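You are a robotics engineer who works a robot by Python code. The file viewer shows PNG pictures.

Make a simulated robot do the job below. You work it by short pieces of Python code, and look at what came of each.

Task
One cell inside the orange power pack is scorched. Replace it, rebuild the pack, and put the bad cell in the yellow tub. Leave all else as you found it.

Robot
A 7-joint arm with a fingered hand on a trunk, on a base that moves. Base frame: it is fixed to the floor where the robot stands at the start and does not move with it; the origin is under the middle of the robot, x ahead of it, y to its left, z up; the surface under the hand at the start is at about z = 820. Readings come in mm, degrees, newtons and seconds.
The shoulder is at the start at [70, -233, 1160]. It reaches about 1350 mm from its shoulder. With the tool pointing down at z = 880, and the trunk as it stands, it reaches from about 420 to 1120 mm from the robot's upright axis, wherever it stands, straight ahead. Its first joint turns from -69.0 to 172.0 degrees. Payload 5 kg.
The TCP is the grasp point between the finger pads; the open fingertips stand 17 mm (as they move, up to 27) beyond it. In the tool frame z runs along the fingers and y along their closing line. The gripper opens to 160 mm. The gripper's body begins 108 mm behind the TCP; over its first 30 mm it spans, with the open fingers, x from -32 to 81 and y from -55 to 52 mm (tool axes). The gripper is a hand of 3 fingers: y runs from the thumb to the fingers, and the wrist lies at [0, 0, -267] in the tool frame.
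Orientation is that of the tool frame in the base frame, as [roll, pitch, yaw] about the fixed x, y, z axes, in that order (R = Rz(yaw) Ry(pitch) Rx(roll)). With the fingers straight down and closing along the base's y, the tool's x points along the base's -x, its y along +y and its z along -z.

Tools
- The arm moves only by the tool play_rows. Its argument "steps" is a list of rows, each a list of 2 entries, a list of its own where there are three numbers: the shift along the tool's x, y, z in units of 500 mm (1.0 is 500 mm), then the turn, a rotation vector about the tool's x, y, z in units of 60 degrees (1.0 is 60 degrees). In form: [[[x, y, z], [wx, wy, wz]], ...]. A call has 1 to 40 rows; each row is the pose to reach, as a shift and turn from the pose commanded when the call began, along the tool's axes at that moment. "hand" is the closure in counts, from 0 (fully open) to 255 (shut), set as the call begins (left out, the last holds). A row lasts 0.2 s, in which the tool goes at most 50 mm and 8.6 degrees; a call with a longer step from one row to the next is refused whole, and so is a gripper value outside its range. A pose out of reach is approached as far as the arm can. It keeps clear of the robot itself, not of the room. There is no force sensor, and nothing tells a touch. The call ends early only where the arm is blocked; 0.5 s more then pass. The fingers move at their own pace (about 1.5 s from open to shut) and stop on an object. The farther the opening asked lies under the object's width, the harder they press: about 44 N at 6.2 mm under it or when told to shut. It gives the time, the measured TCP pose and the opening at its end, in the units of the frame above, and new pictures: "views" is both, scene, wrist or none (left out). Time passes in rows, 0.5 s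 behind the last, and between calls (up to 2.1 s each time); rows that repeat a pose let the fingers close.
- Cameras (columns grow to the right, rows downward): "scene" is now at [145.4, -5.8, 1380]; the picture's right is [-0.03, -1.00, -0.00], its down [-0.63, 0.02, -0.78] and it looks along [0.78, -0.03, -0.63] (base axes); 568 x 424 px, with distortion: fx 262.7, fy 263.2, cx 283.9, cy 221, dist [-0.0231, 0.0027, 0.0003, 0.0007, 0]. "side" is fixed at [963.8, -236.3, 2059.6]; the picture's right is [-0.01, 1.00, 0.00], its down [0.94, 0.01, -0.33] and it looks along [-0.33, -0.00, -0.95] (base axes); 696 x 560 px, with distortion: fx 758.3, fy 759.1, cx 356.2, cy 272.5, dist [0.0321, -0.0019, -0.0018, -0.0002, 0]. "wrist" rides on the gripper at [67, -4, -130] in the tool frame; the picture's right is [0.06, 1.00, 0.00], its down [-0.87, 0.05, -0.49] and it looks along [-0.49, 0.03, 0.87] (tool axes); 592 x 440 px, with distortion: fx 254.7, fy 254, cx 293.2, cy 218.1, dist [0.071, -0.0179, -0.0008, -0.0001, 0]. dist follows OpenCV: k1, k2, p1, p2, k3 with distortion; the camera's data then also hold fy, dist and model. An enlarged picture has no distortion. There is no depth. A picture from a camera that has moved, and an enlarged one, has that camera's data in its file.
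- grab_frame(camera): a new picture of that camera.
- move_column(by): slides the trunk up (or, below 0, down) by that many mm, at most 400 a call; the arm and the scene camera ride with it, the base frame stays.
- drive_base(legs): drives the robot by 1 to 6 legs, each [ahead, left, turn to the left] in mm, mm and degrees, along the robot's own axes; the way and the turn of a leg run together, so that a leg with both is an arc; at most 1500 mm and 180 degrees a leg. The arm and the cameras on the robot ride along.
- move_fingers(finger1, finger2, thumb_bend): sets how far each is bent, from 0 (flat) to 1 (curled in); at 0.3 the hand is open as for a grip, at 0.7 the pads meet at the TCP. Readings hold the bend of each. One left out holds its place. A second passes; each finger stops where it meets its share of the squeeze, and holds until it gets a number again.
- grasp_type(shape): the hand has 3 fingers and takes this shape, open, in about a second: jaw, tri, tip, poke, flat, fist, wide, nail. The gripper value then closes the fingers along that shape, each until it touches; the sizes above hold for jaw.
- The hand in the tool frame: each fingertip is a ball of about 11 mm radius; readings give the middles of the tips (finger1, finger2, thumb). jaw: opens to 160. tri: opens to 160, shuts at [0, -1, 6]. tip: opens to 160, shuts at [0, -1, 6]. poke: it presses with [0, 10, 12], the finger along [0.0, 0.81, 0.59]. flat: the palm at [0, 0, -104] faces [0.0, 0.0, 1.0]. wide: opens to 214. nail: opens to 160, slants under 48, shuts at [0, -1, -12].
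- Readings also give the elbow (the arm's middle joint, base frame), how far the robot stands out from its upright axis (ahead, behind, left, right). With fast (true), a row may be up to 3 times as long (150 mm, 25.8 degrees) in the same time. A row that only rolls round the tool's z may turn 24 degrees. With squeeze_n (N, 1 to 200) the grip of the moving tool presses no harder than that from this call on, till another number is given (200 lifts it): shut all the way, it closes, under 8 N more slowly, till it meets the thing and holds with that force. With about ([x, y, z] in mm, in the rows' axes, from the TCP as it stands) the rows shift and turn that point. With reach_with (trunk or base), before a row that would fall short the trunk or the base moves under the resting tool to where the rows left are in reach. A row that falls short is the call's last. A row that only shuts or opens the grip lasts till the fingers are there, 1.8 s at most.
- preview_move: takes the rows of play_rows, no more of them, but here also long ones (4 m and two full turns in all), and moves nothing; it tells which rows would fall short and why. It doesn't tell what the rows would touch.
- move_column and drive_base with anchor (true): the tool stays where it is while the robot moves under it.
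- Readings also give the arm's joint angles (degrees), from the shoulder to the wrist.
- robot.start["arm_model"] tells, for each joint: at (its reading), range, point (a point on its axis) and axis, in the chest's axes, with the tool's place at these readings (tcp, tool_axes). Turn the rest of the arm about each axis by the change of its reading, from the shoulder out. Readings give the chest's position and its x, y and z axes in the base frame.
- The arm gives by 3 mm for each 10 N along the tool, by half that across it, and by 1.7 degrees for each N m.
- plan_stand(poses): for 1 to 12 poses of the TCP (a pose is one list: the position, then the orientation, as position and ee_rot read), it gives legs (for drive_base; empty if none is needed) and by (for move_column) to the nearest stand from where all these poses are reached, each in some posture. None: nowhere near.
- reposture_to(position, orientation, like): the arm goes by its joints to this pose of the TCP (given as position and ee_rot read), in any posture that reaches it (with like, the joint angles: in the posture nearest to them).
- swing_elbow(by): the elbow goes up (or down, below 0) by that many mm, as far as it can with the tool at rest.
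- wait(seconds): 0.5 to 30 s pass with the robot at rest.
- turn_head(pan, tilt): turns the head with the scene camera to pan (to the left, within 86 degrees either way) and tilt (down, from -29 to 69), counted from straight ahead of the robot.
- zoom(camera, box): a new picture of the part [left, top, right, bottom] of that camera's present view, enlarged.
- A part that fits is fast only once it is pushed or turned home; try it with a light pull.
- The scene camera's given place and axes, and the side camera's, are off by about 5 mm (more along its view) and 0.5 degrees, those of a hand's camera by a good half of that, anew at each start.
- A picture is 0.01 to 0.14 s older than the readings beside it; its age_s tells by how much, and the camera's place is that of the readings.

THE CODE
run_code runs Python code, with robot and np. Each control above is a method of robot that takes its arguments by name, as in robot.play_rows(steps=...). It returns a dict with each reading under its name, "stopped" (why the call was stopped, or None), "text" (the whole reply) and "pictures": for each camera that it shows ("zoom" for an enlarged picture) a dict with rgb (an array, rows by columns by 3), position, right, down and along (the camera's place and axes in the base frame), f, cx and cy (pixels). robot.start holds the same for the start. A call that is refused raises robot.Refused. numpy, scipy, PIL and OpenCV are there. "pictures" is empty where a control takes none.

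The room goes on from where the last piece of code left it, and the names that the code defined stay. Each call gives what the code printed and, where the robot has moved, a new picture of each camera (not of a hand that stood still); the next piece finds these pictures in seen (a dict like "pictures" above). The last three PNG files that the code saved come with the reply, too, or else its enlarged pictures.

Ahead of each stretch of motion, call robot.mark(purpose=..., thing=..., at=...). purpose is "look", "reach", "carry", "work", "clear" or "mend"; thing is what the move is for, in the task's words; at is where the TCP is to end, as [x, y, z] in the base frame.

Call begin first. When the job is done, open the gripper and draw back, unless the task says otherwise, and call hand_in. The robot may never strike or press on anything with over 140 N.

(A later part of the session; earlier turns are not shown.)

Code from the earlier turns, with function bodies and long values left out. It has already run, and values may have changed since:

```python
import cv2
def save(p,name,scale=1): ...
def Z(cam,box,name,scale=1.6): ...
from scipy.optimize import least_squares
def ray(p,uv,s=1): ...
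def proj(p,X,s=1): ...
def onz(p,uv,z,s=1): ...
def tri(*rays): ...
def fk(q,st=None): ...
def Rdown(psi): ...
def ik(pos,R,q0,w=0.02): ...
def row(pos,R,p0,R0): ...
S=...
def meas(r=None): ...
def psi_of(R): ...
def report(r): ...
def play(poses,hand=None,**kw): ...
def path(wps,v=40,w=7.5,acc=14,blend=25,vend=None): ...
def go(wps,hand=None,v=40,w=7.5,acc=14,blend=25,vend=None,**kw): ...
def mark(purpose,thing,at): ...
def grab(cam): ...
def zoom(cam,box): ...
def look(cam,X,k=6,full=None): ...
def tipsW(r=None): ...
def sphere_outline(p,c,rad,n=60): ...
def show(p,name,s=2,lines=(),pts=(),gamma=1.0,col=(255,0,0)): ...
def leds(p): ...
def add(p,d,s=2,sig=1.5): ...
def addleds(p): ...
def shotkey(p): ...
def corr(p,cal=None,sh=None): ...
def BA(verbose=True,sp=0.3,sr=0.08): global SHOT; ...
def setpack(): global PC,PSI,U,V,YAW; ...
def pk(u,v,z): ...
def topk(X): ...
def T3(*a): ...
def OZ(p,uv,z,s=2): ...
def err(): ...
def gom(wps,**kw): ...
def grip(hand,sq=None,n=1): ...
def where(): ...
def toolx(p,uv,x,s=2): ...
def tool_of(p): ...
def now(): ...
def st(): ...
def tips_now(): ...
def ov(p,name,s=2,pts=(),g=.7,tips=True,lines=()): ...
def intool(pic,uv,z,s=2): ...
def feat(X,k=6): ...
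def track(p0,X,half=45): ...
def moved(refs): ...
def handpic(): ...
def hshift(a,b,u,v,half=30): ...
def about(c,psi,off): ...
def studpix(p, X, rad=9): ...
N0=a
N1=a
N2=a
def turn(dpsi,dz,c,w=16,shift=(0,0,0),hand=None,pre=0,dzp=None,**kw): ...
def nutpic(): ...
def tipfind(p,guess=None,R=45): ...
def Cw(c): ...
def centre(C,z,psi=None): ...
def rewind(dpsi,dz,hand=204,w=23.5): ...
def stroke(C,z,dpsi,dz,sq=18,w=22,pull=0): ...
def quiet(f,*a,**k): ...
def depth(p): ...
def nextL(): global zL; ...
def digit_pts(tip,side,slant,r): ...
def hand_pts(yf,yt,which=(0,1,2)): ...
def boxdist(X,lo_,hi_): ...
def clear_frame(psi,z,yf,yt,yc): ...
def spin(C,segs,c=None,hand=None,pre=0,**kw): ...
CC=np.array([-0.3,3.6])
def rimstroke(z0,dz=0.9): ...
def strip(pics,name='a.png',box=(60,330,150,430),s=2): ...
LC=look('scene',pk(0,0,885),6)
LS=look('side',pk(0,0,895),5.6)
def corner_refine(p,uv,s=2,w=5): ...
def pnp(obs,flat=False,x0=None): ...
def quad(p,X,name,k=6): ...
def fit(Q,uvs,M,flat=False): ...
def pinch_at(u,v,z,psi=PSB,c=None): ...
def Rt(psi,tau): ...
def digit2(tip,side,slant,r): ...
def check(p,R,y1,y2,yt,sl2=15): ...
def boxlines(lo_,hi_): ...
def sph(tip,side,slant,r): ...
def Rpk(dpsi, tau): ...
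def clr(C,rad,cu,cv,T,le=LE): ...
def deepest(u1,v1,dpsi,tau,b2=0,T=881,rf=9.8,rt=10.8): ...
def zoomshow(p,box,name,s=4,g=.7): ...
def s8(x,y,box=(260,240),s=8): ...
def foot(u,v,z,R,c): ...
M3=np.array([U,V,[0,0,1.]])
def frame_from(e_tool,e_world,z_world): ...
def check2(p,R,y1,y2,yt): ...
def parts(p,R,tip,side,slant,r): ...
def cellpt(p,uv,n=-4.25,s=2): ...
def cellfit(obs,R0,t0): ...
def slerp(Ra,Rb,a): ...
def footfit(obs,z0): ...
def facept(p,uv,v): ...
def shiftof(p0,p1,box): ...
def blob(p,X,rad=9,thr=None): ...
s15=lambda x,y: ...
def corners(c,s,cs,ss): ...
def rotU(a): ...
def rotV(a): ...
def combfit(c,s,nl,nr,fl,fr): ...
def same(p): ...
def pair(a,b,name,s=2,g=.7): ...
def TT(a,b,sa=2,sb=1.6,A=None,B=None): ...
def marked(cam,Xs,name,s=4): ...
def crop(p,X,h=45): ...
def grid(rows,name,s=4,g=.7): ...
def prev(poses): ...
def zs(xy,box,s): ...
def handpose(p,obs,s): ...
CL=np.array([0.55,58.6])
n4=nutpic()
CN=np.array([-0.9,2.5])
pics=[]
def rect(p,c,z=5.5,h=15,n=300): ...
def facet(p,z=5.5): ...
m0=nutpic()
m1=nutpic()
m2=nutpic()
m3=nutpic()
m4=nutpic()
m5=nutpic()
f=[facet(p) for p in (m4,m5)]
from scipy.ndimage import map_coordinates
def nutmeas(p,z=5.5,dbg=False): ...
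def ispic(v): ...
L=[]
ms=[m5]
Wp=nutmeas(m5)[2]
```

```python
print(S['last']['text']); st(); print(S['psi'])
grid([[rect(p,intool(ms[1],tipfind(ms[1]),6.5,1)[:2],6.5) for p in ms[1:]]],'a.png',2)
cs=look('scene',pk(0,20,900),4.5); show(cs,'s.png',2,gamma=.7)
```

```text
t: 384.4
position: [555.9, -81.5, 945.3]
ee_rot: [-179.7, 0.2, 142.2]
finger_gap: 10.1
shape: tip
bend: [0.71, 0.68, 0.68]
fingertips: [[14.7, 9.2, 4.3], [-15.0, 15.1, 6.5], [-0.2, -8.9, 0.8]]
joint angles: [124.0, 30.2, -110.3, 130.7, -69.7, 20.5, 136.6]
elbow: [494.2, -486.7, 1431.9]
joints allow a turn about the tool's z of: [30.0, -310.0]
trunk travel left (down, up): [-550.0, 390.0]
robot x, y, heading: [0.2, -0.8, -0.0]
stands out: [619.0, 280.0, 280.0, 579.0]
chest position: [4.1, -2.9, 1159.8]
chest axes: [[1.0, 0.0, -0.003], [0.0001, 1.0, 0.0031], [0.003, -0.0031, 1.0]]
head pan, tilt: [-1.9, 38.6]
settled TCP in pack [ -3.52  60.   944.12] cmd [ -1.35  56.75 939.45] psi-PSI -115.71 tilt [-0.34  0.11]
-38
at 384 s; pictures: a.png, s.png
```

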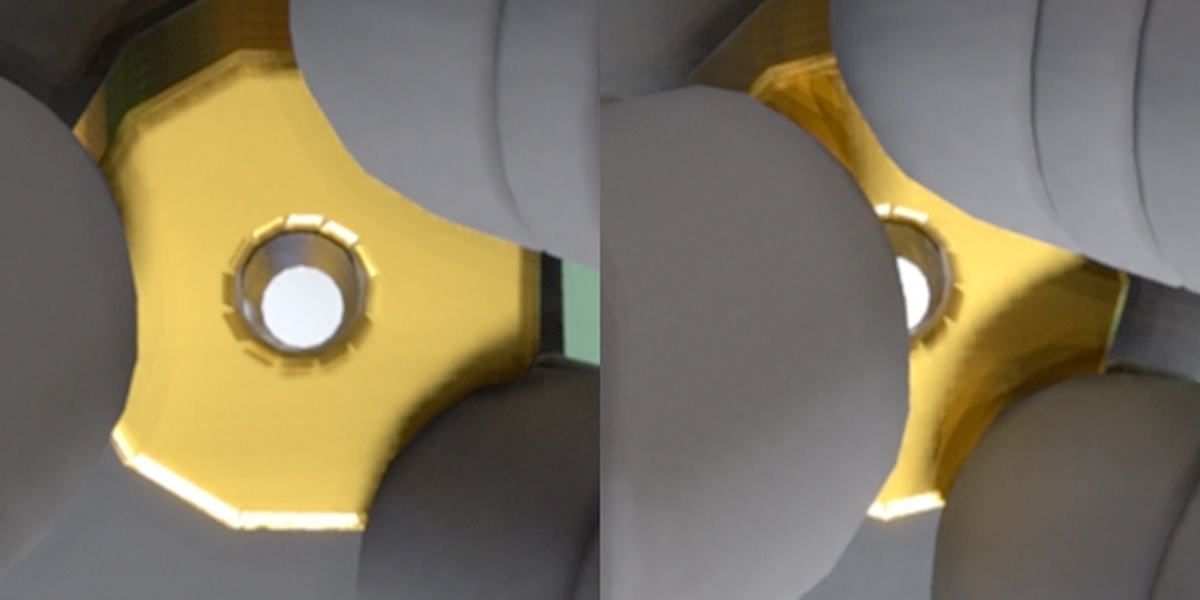

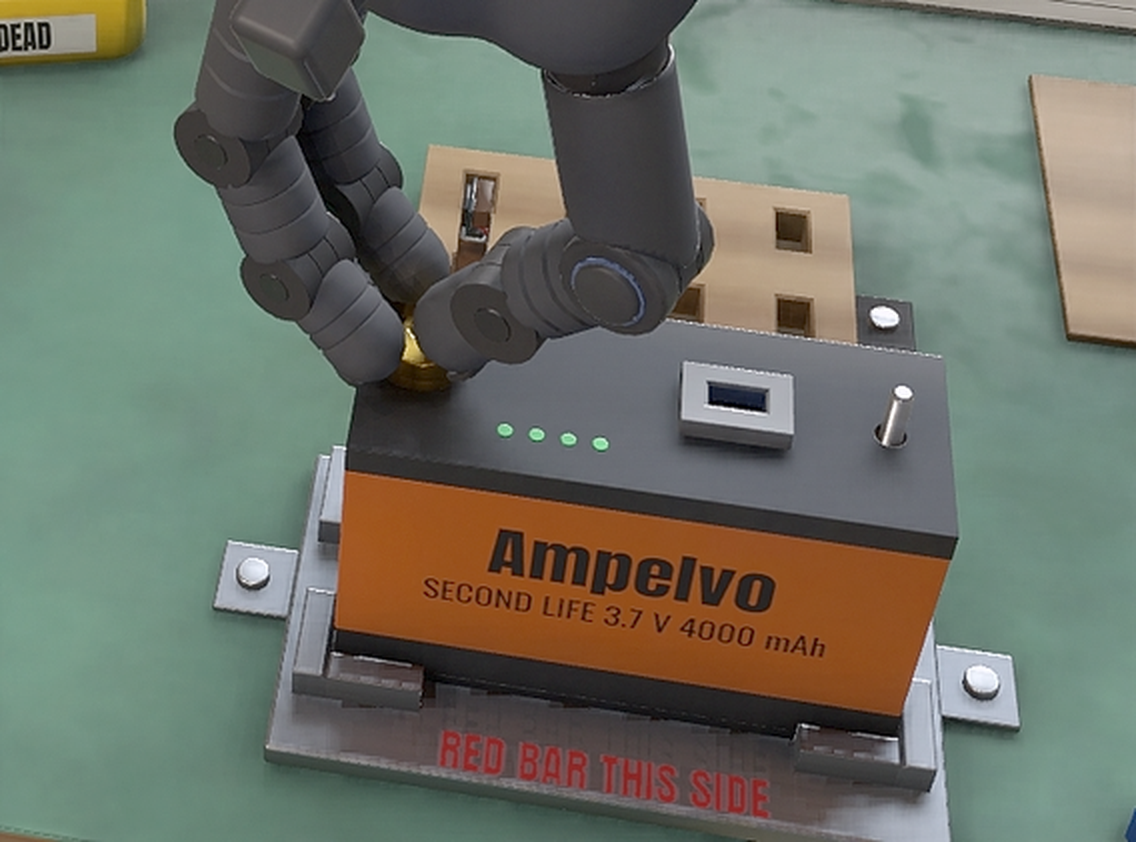

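```python
def cf(psi,z,yf=15.8,yt=-18.5,c=(-0.9,2.5),rf=11,rt=12):
    R=Rdown(psi); p=pk(-0.5,-60.4,z)-R@np.array([c[0],c[1],0])
    D=digit_pts((15,yf,6),1,46,rf)+digit_pts((-15,yf,6),1,46,rf)+digit_pts((0,yt,5),-1,29,rt)
    return min(boxdist(p+R@q,(-10.9,-35,900),(8.9,-7,926.5))-r for q,r in D)
pss=list(range(-76,257,12))
print('z    ',' '.join('%4d'%p for p in pss))
for z in (940.3,941.5,942.5,943.5,944.5,945.5,946.5):
    print(z,' '.join('%4.1f'%cf(p,z) for p in pss))
print('open')
for z in (940.3,943.5,946.5,948):
    print(z,' '.join('%4.1f'%cf(p,z,21,-23) for p in pss))
print([(round(max(q[2]+r for q,r in digit_pts(t,s,sl,r)),1)) for t,s,sl,r in (((15,15,6),1,46,11),((0,-18,5),-1,29,12))])
```

```text
z      -76  -64  -52  -40  -28  -16   -4    8   20   32   44   56   68   80   92  104  116  128  140  152  164  176  188  200  212  224  236  248
940.3 -1.8 -2.4 -1.8 -1.0  0.4  3.2  2.2  0.2 -1.0 -1.1 -1.0 -0.7  1.1  3.5  6.9  9.5  5.6  2.1 -1.3 -2.0 -2.1 -2.3 -2.2 -2.0  1.6  4.9  8.6  4.7
941.5 -1.8 -2.4 -1.8 -0.1  1.3  4.0  2.9  1.1  0.1 -0.9 -0.8  0.3  1.9  4.2  7.4 10.0  6.2  2.8 -0.8 -1.9 -1.9 -2.3 -2.2 -0.9  2.4  5.6  9.1  5.4
942.5 -1.6 -1.6 -1.6 -0.0  2.0  4.6  3.6  1.9  0.1 -0.9 -0.8  0.3  2.6  4.8  7.9 10.5  6.8  3.5 -0.6 -1.9 -1.9 -2.3 -2.2 -0.9  3.0  6.2  9.6  5.9
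943.5 -0.6 -0.6 -0.6  0.2  2.8  5.2  4.3  2.6  0.3 -0.5 -0.5  0.4  3.0  5.5  8.5 11.0  7.4  3.7 -0.6 -1.9 -1.9 -2.3 -2.2 -0.9  3.0  6.8 10.1  6.5
944.5 -0.6 -0.6  0.4  0.8  3.6  5.8  5.0  3.5  0.9  0.4  0.5  1.0  3.0  6.2  9.1 11.5  8.0  3.7 -0.6 -1.3 -1.3 -1.3 -1.3 -0.9  3.0  7.5 10.6  7.2
945.5 -0.6 -0.6  0.4  1.7  4.4  6.5  5.8  4.0  1.8  1.2  0.8  1.4  3.0  6.4  9.7 12.1  8.7  3.8 -0.1 -0.3 -0.3 -0.3 -0.3 -0.2  3.1  8.1 11.2  7.9
946.5 -0.1 -0.2  0.6  2.6  5.2  7.2  6.6  4.6  2.7  1.3  1.0  1.5  3.1  6.5 10.3 12.7  9.4  4.1  0.8  0.7  0.7  0.7  0.7  0.8  3.5  8.7 11.8  8.6
open
940.3 -2.9 -3.8 -3.8 -3.3 -2.6 -0.9 -1.5 -2.6 -3.8 -3.8 -3.8 -1.4  1.6  5.7 10.1 10.3  5.6  1.3 -2.0 -5.5 -5.5 -5.5 -5.5 -2.3  0.8  5.1  9.7  8.0
943.5 -2.9 -3.4 -3.4 -2.0 -0.5  2.0  1.3 -0.5 -1.8 -2.6 -2.1 -0.6  3.8  7.4 11.5 11.7  7.4  3.6 -0.1 -2.3 -2.3 -2.3 -2.3 -0.6  3.2  6.9 11.2  9.5
946.5 -0.4 -0.4 -0.4 -0.4  2.0  3.6  3.2  1.4 -0.4 -0.4 -0.4 -0.1  4.5  9.3 13.1 13.4  9.4  5.9  1.1  0.7  0.7  0.7  0.7  0.9  5.5  8.9 12.9 11.3
948  1.1  1.1  1.1  1.1  2.6  4.8  4.5  2.2  1.1  1.1  1.1  1.2  4.9 10.3 14.0 14.3 10.5  6.5  2.4  2.2  2.2  2.2  2.2  2.3  6.1 10.0 13.8 12.3
[np.float64(20.4), np.float64(19.3)]
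at 384 s; pictures: none, as the robot has not moved
```

```python
mark('clear','left nut',centre(CL,958,-38))
quiet(play,[(centre(CL,944,-38),S['R']),(centre(CL,952,-38),S['R'])],196,squeeze_n=12)
CNR=(-46.2,204.2)
mark('reach','right nut',centre(CNR,838.6,126))
r=go([(centre(CL+[-2,8],966,-28),-28),(centre((-25,130),962,35),35),(centre(CNR,915,100),100),(centre(CNR,872,126),126),(centre(CNR,846,126),126)],v=36,w=8.3,acc=14,blend=12,vend=6); S['psi']=126
st(); n0=nutpic(); show(n0,'w.png',1.5)
a=same(LC); pair(LC,a,'a.png',1.3); b=same(LS); pair(LS,b,'b.png',1.1)
```

```text
t 390.6 pos [546.   71.9 846.5] err [-0.75  0.84  0.5 ] psi 126.10 roterr [ 0.04 -0.22  0.1 ] gap 37.8 stopped None
   tips [[15.3, 29.4, 6.5], [-15.3, 28.5, 6.7], [0.3, -31.1, 5.0]] q [120.4, 9.8, -117.0, 124.1, -56.4, 13.3, -15.0]
settled TCP in pack [-43.81 206.96 843.9 ] cmd [-43.86 205.46 846.  ] psi-PSI 48.22 tilt [-0.01 -0.25]
at 391 s; pictures: scene, wrist, side, w.png, a.png, b.png
```

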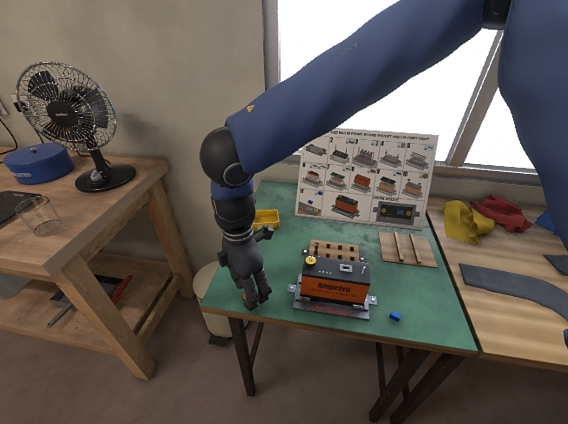

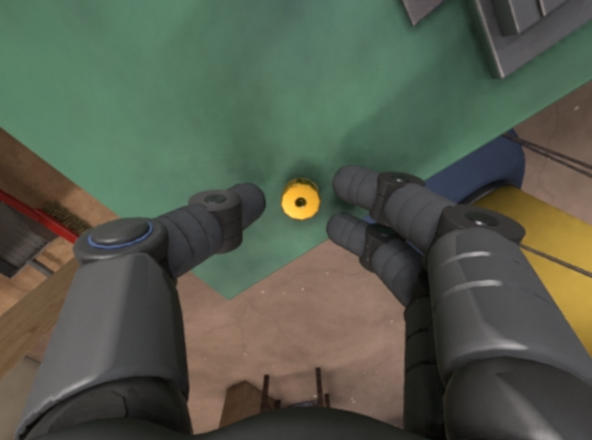

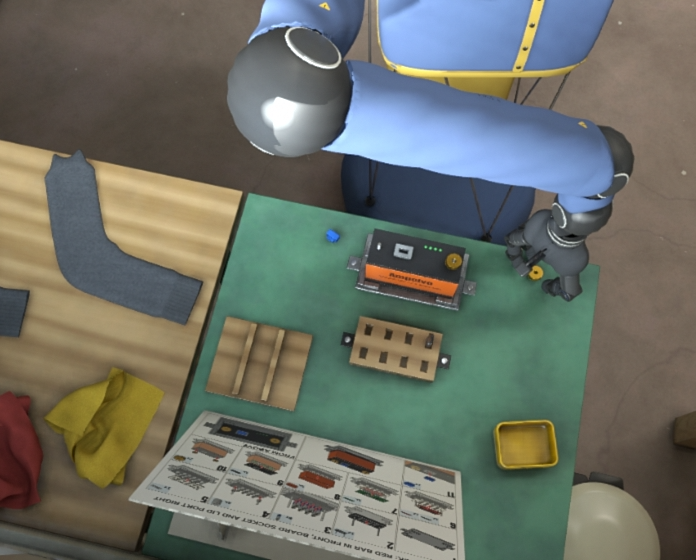

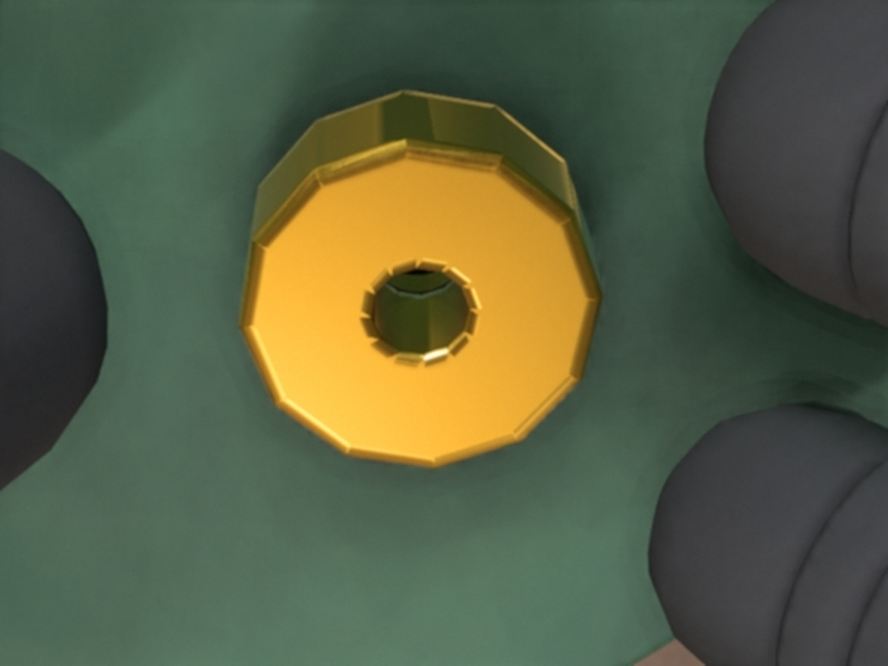

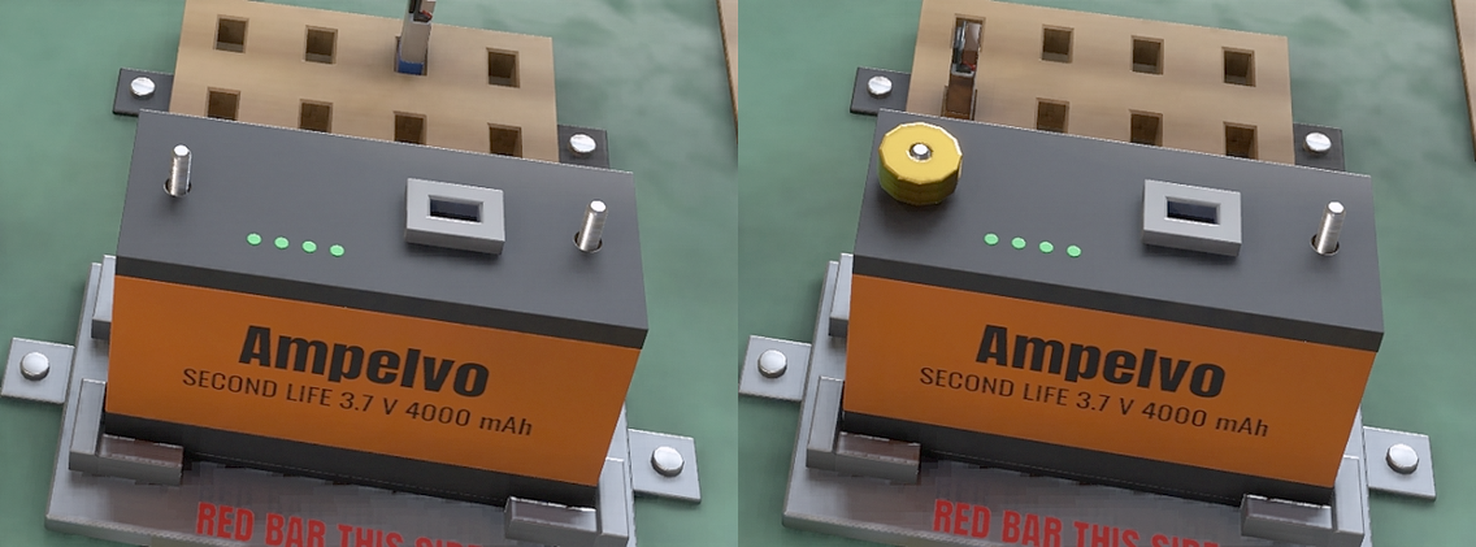

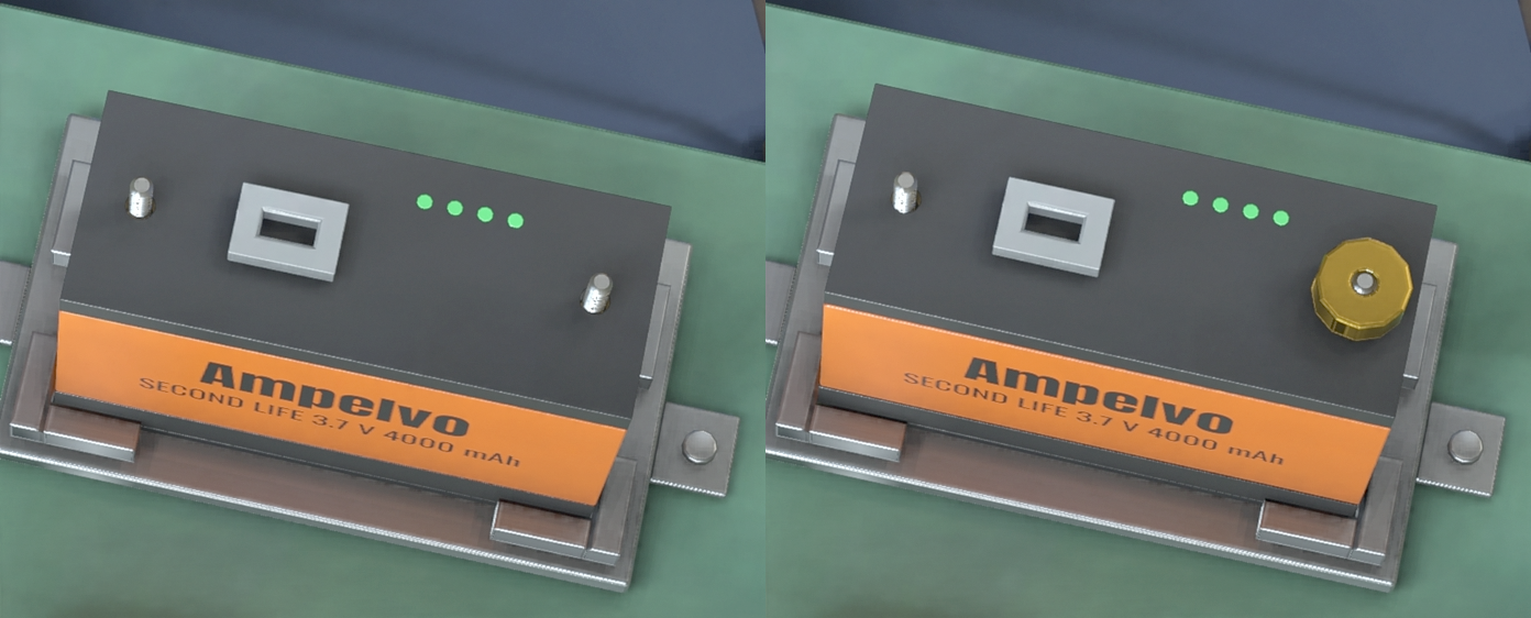

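```python
c=intool(n0,(421,312),12.5,1.5); print(c)
Xs=[pk(-0.2,59.4,935.7),pk(-0.5,-60.3,935.7)]
qa=marked('scene',Xs,'qa.png'); qb=marked('side',Xs,'qb.png')
d=M3@(S['R']@np.array([c[0]-CN[0],c[1]-CN[1],0])); print(d)
CNR=(CNR[0]+d[0],CNR[1]+d[1])
quiet(go,[(centre(CNR,838.5,126),126)],v=6,acc=4)
r=grip(255,12); n1=nutpic()
CR_=np.array([0.0,-60.6])
mark('carry','right nut',centre(CR_,943,126))
r=go([(centre(CNR,925,126),126),(centre((-35,135),972,126),126),(centre(CR_+[0,8],970,126),126),(centre(CR_,960,126),126)],v=36,acc=9,blend=14,vend=4)
st(); n2=nutpic(); pair(n1,n2,'w.png',1.3)
```

```text
[-2.08  2.18 12.5 ]
[-0.67  1.03  0.  ]
t 393.0 pos [545.9  73.8 839.3] err [-0.41  1.59  0.8 ] psi 126.10 roterr [ 0.04 -0.22  0.1 ] gap 16.1 stopped None
   tips [[14.9, 16.8, 6.2], [-15.5, 16.3, 6.7], [-0.6, -20.7, 4.7]] q [119.9, 9.5, -117.2, 124.0, -56.3, 12.7, -14.9]
t 396.7 pos [ 536.5 -195.9  960.4] err [-0.08  1.65  0.4 ] psi 126.10 roterr [ 0.12 -0.16  0.1 ] gap 13.5 stopped None
   tips [[15.3, 15.2, 6.3], [-15.5, 16.3, 6.7], [0.2, -18.7, 5.2]] q [135.9, 41.0, -123.3, 136.2, -65.6, 22.2, -36.1]
settled TCP in pack [  4.01 -56.61 959.54] cmd [  2.34 -59.34 960.  ] psi-PSI 48.26 tilt [ 0.03 -0.25]
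at 397 s; pictures: scene, wrist, side, qa.png, qb.png, w.png
```

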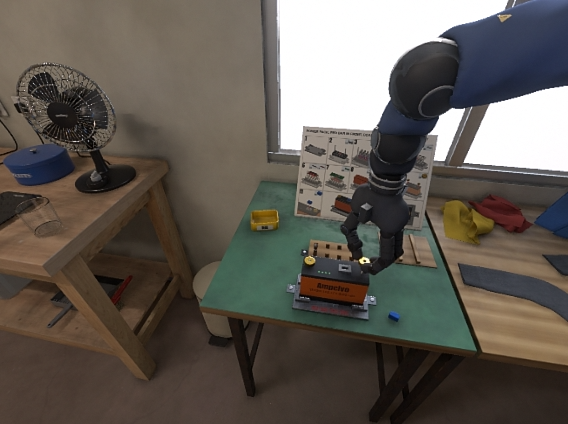

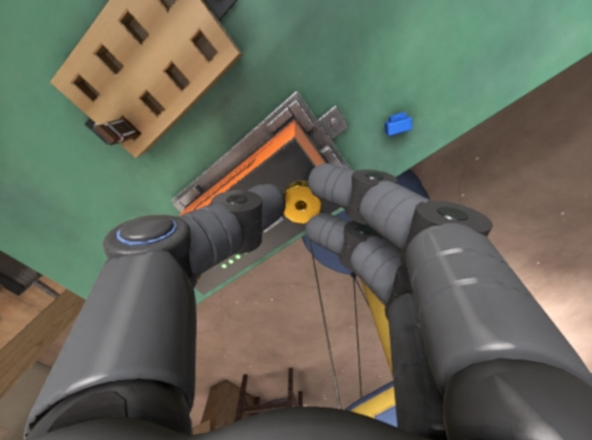

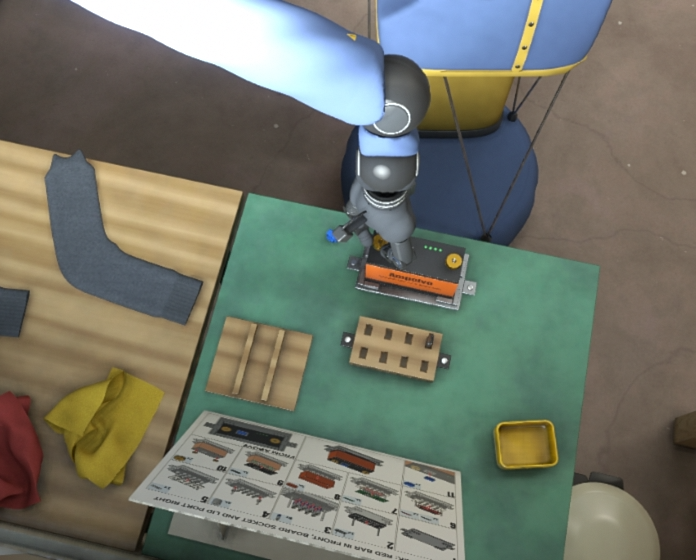

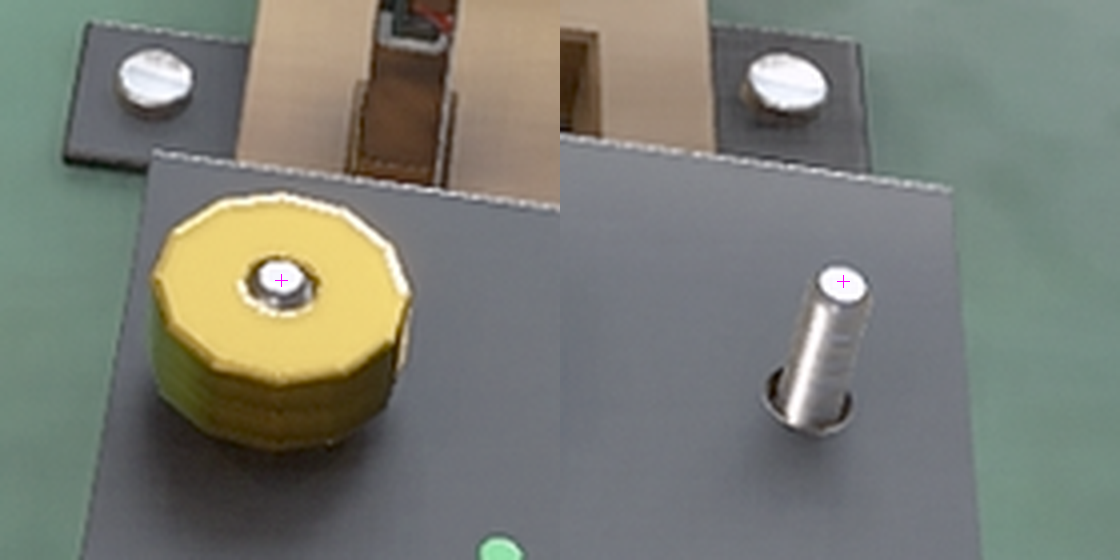

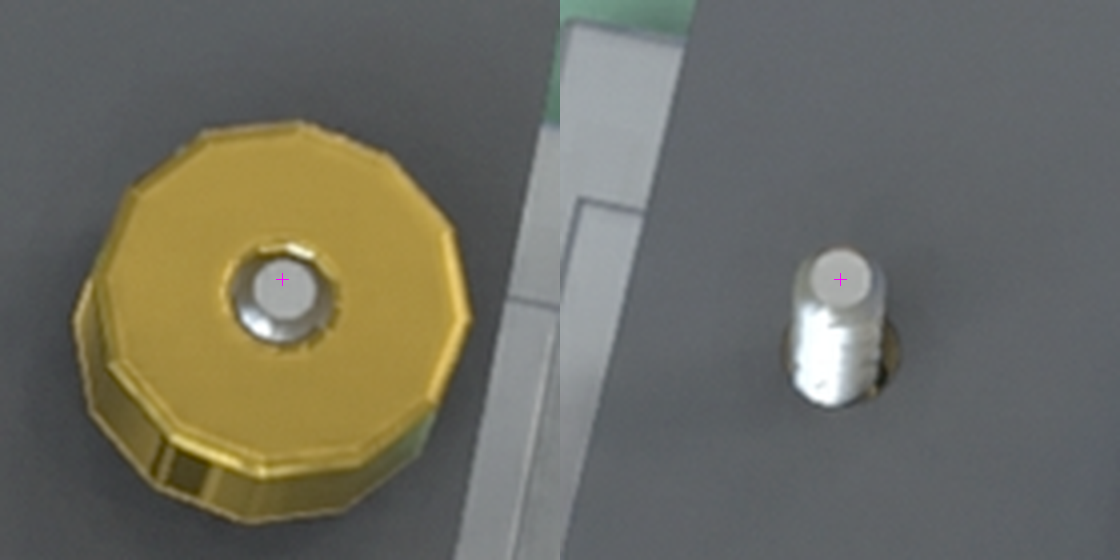

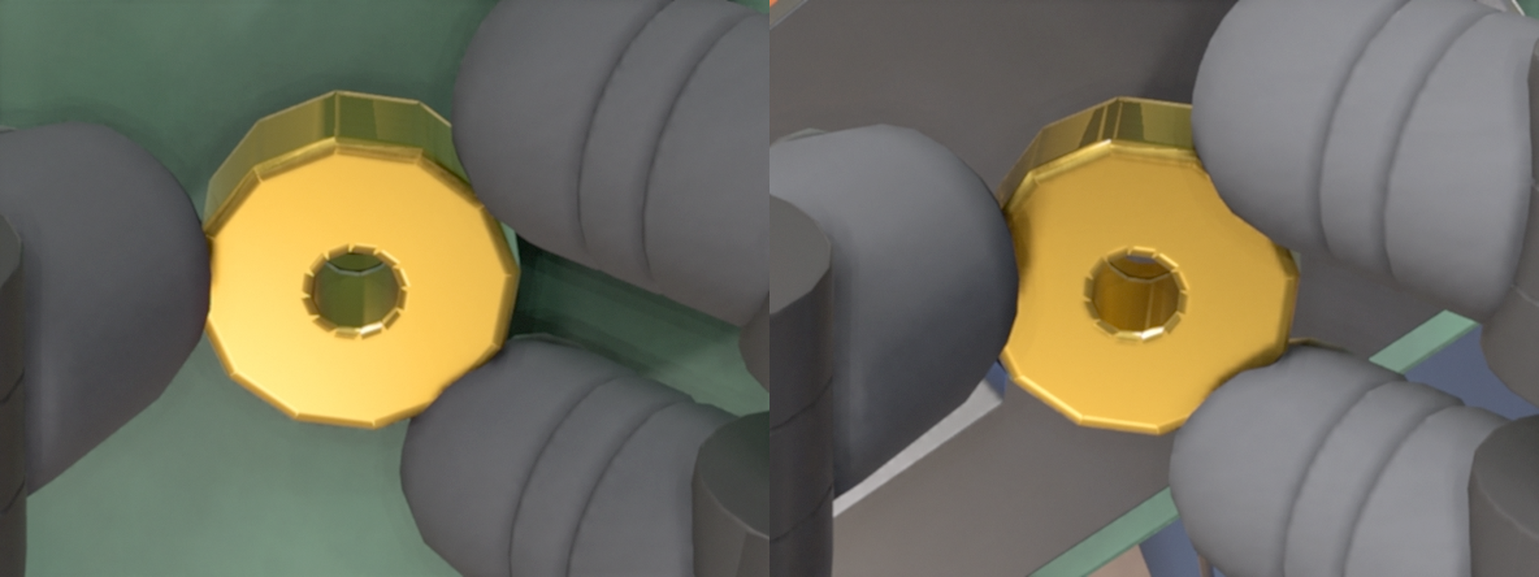

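```python
Xs=[pk(-0.5,-60.3,955),pk(-0.5,-60.3,935.7)]
qa=marked('scene',Xs,'qa.png'); qb=marked('side',Xs,'qb.png')
show(n2,'w.png',2,gamma=.7)
```

```text
at 397 s; pictures: qa.png, qb.png, w.png
```

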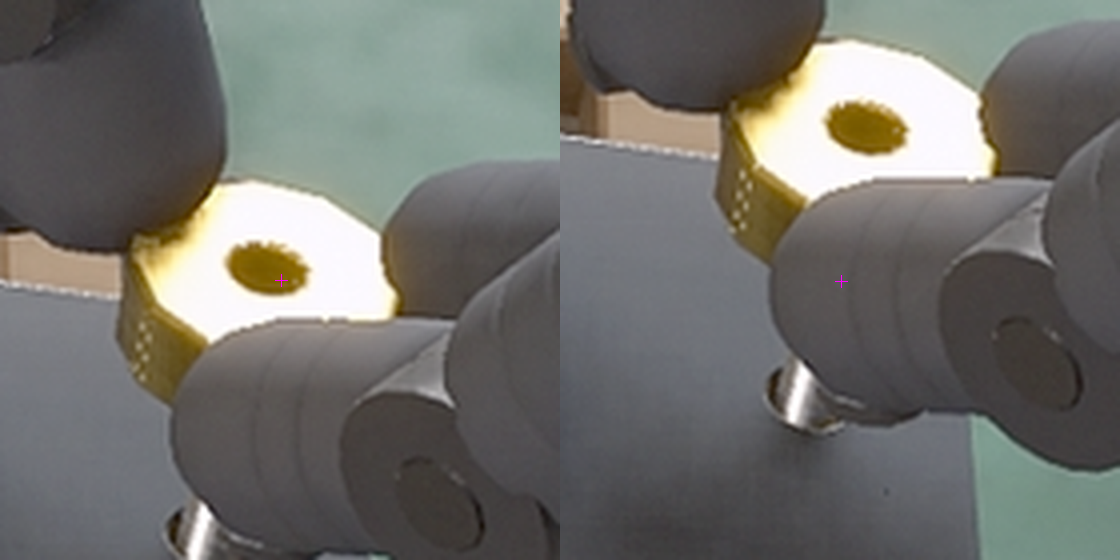

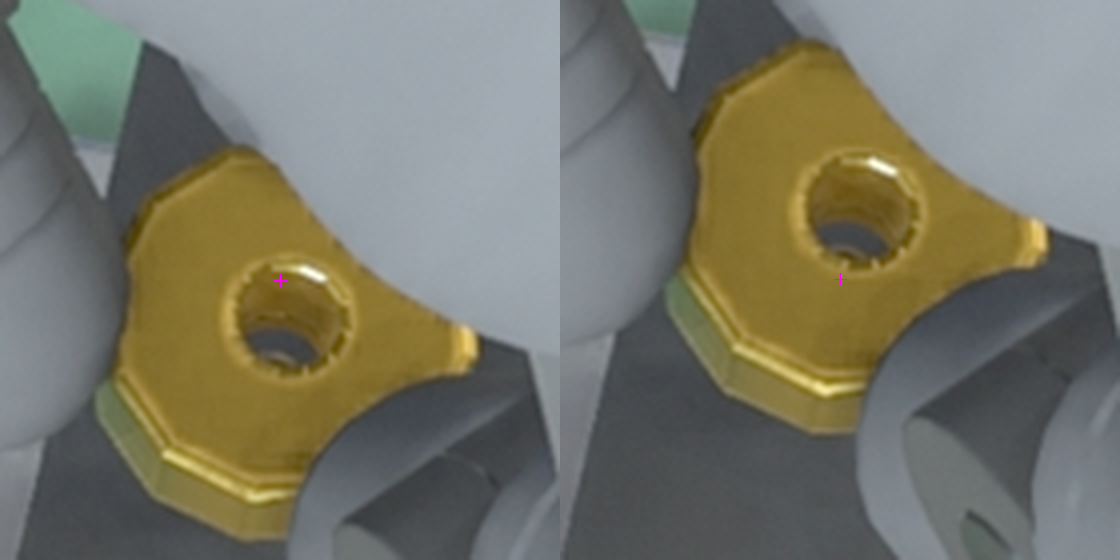

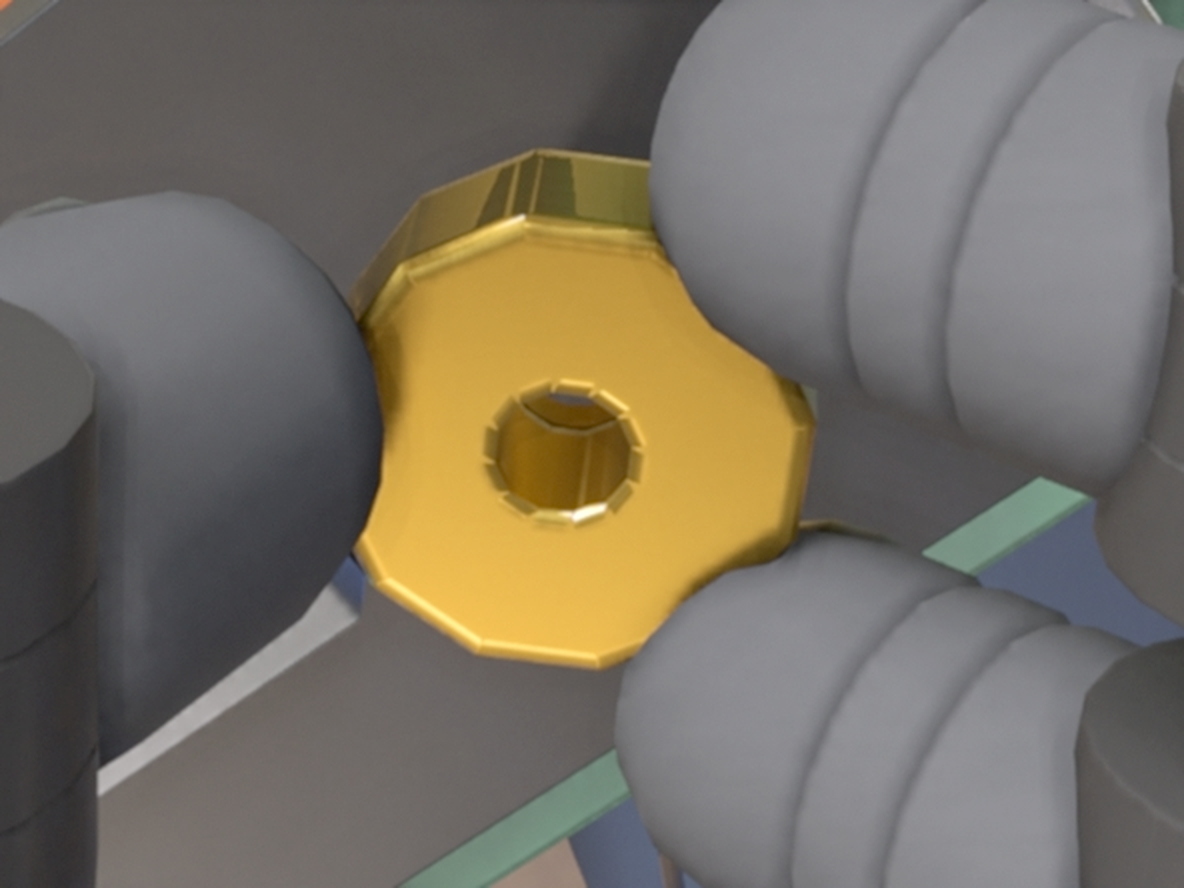

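```python
T,e=TT((268,268),(289,317),4,4,qa[0],qb[0]); print('top',T,e)
c=intool(n2,(565,452),5.8,2); print('in tool',c)
db=M3@(S['R']@np.array([-0.6,0.8,0])); print('bottom',T[:2]+db[:2], 'cmd nut top', Cw(c))
```

```text
top [  1.57 -59.24 954.26] [0.05, 0.05]
in tool [-0.79  2.1   5.8 ]
bottom [  0.59 -59.44] cmd nut top [  0.35 -60.37 960.  ]
at 397 s; pictures: none, as the robot has not moved
```

```python
C1=CR_+[-1.1,-0.85]; C2=CR_+[-1.8,-1.0]
r=go([(centre(C1,957.5,126),126),(centre(C1,953,126),126),(centre(C2,943.9,126),126)],hand=255,squeeze_n=8,v=3,acc=2,blend=1,vend=1.2)
st(); n3=nutpic(); pair(n2,n3,'w.png',1.3)
qa=marked('scene',[pk(-0.5,-60.3,938.6),pk(0.3,59.5,935.7)],'qa.png'); qb=marked('side',[pk(-0.5,-60.3,938.6),pk(0.3,59.5,935.7)],'qb.png')
```

```text
t 398.5 pos [ 534.6 -197.3  944.2] err [-0.01  0.85  0.3 ] psi 126.10 roterr [ 0.04 -0.22  0.1 ] gap 14.4 stopped None
   tips [[15.1, 16.2, 6.2], [-15.3, 16.7, 6.1], [0.5, -18.6, 3.9]] q [134.9, 40.8, -124.3, 136.8, -64.7, 20.2, -35.6]
settled TCP in pack [  0.5  -60.02 944.36] cmd [  0.54 -60.34 943.9 ] psi-PSI 48.10 tilt [ 0.02 -0.35]
at 398 s; pictures: scene, wrist, side, w.png, qa.png, qb.png
```

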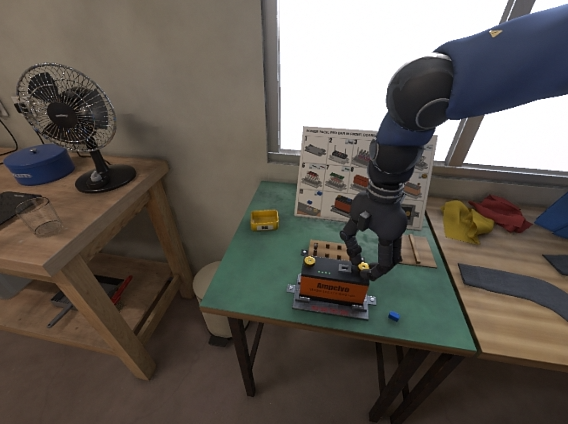

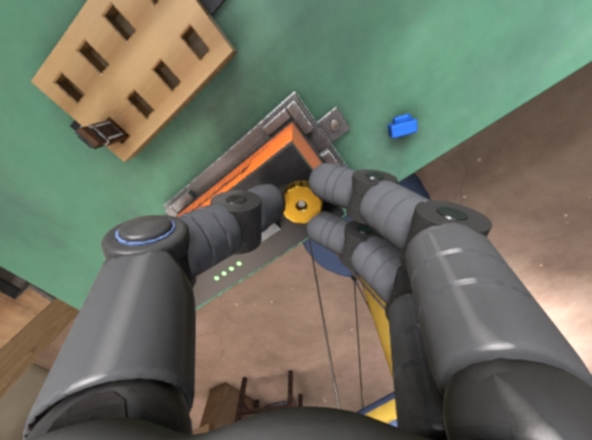

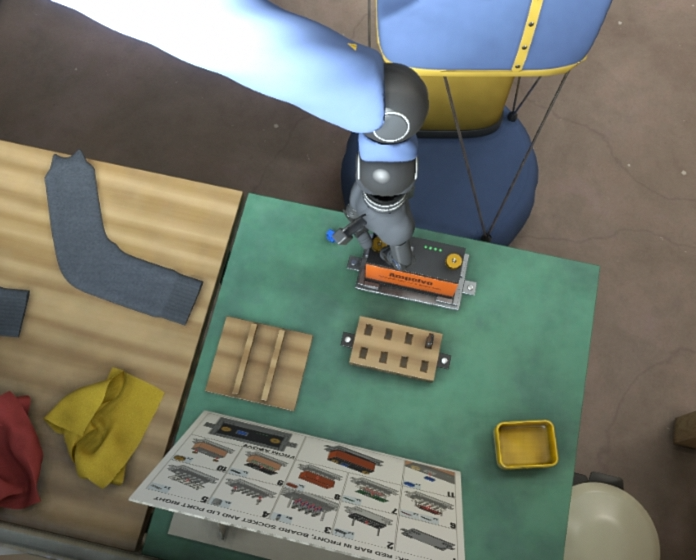

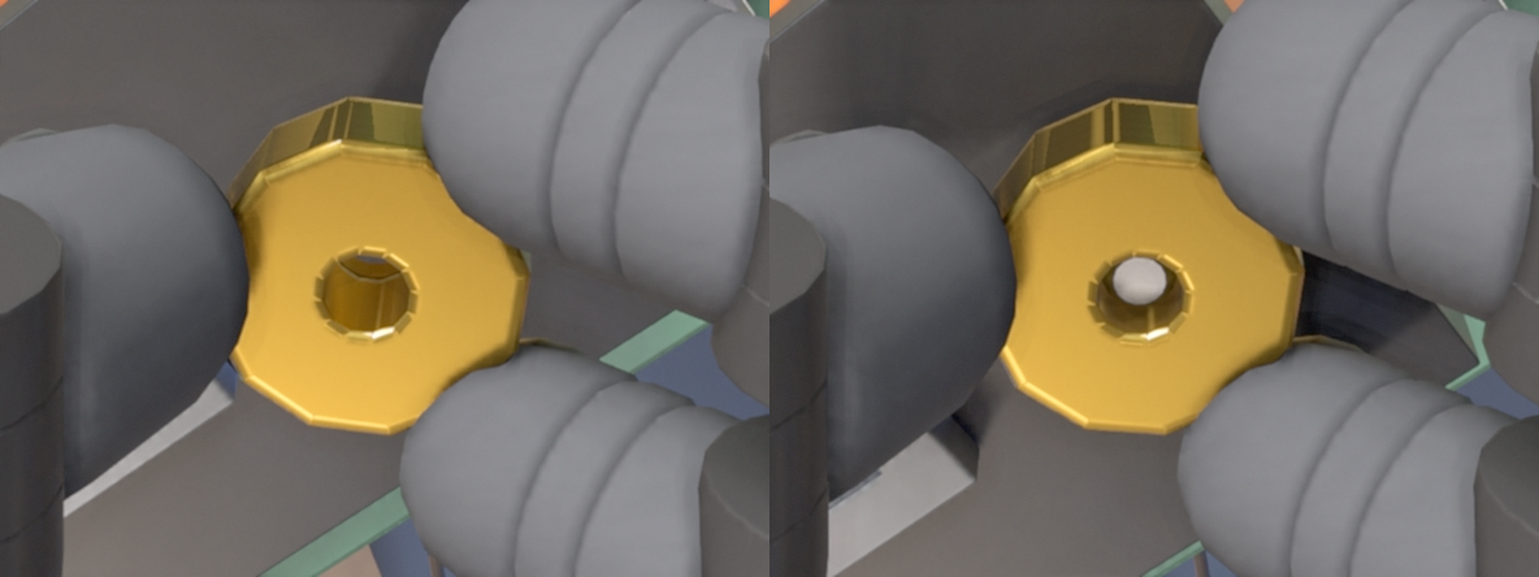

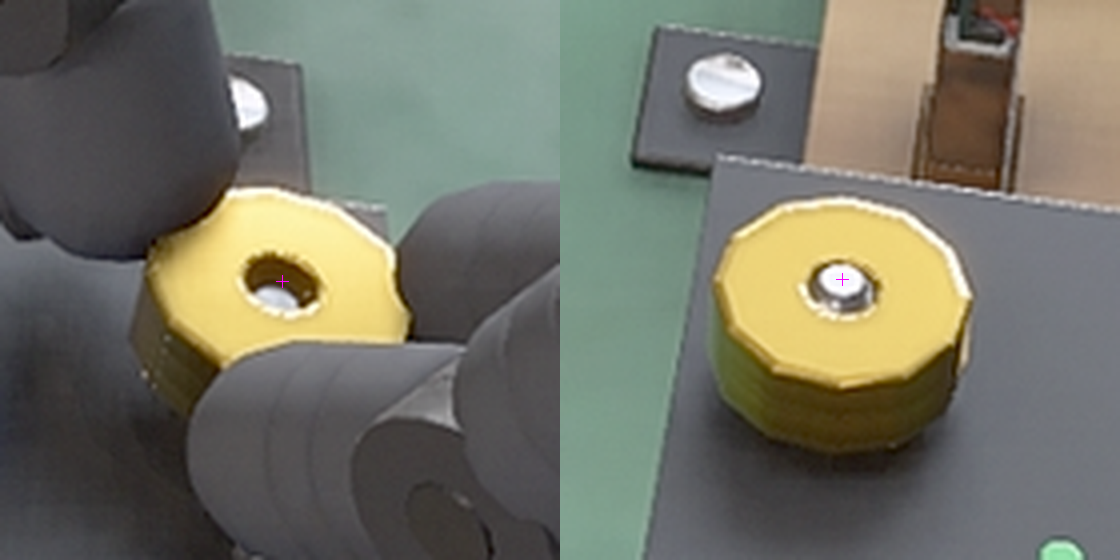

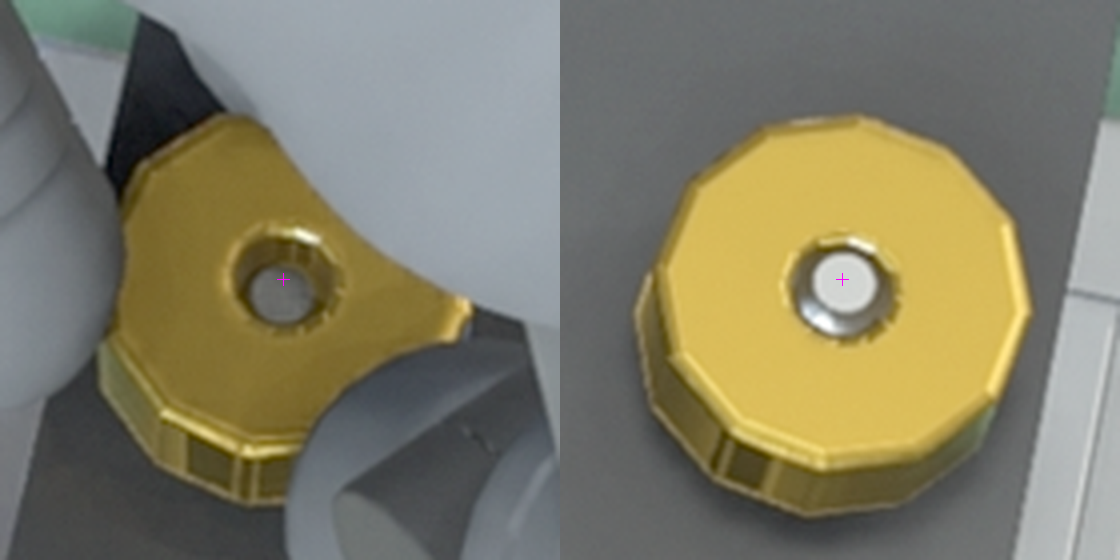

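```python
mark('work','right nut',centre((-0.8,-60.7),940,72))
CR_=np.array([-0.8,-60.7])
quiet(turn,-54,-0.5,CN,w=16,hand=255,squeeze_n=12); k0=nutpic(); print('after start',nutmeas(k0))
quiet(spin,C2,[(72,S['p'][2]+2,-1),(72,957,-2)],CN,228,1)
z0=948.2
quiet(spin,CR_,[(256,z0+8.5,23.5)],CC,243)
r=quiet(spin,CR_,[(256,z0,-3),(-76,z0-0.9,20)],CC)
k1=nutpic(); print('err z %.2f'%((now()[0]+meas()[0])[2]/2-S['p'][2]),r['fingertips'],r['stopped'])
pair(k0,k1,'w.png',1.3)
```

```text
after start (np.float64(-1.665), np.float64(-2.9), np.float64(15.3), 0.052, np.float64(1.96))
err z 7.46 [[15.2, 15.2, 6.4], [-14.8, 13.9, 5.5], [0.5, -15.7, 4.8]] None
at 409 s; pictures: scene, wrist, side, w.png
```

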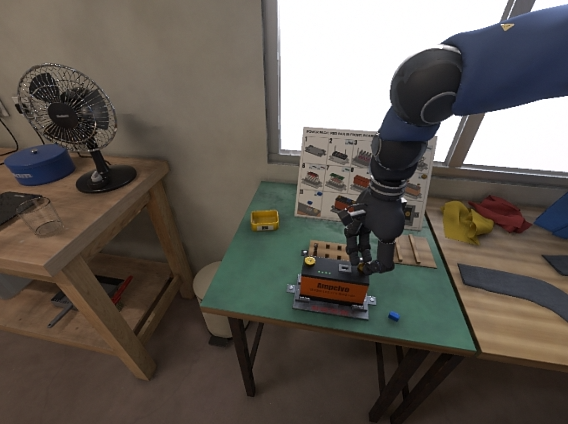

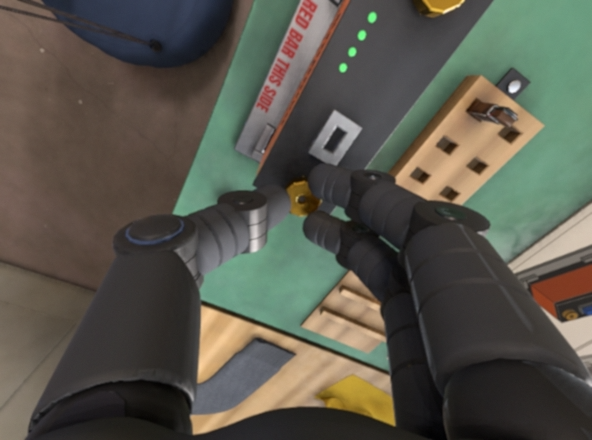

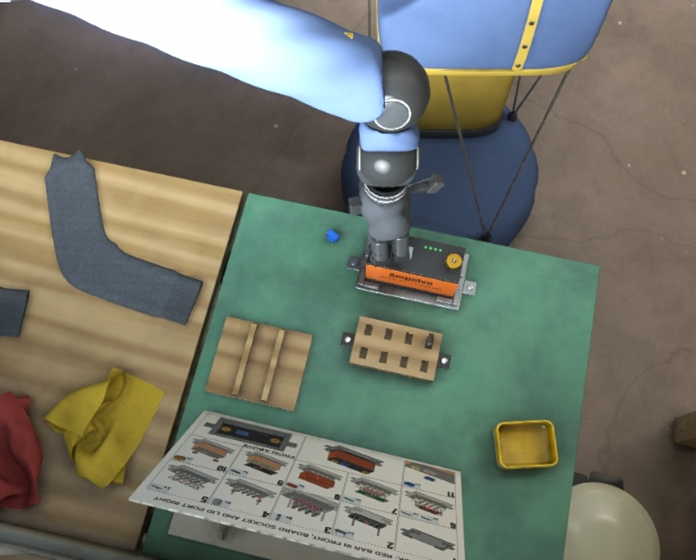

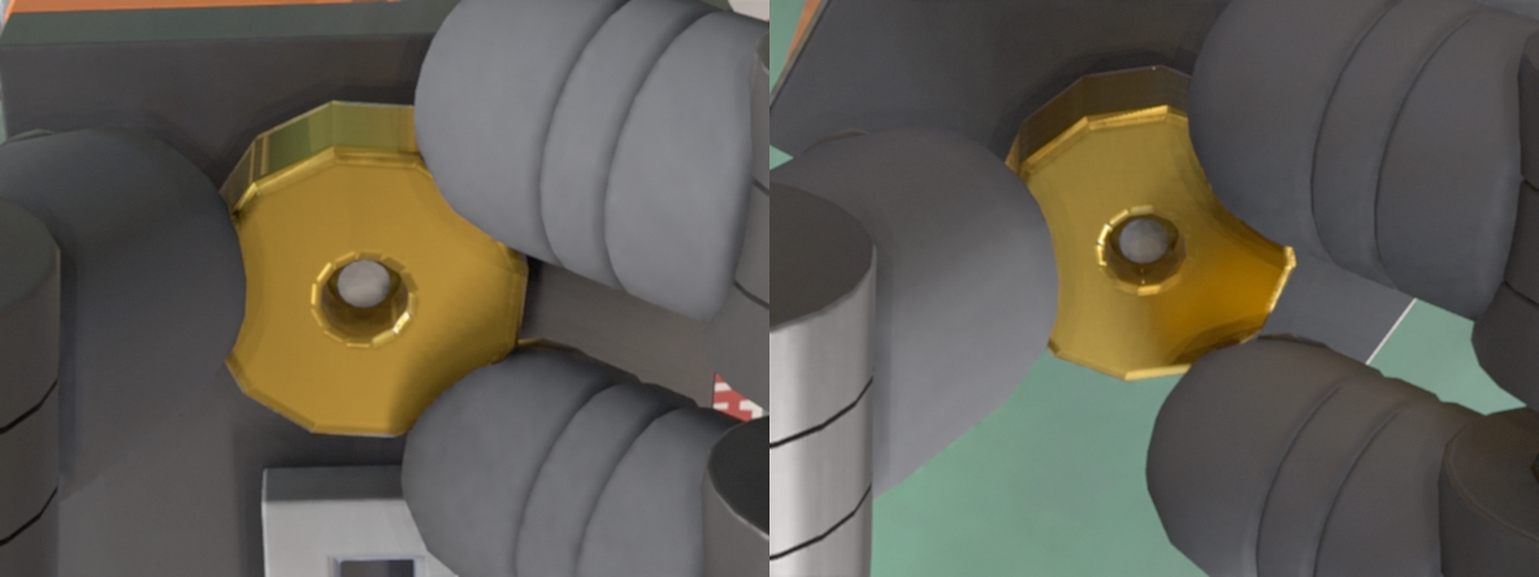

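```python
ks=[k1]
for z0 in (948.0,947.1,946.2):
    quiet(spin,CR_,[(-76,z0+8,-2),(256,z0+8,23.5)],CC)
    r=quiet(spin,CR_,[(256,z0,-3),(-76,z0-0.9,20)],CC)
    k=nutpic(); ks.append(k); print(r['t'],'err z %.2f'%((now()[0]+meas()[0])[2]/2-S['p'][2]),r['fingertips'],r['stopped'])
grid([[p['rgb'][90:300,170:420] for p in ks[:2]],[p['rgb'][90:300,170:420] for p in ks[2:]]],'w.png',2.5)
```

```text
417.8 err z 6.74 [[15.2, 15.2, 6.4], [-15.3, 16.0, 6.1], [0.5, -15.7, 4.8]] None
427.0 err z 7.29 [[15.2, 15.2, 6.4], [-14.4, 14.4, 5.3], [0.5, -15.7, 4.8]] None
436.2 err z 1.31 [[15.2, 15.2, 6.4], [-15.4, 16.3, 6.0], [0.5, -15.7, 4.8]] None
at 436 s; pictures: scene, wrist, side, w.png
```

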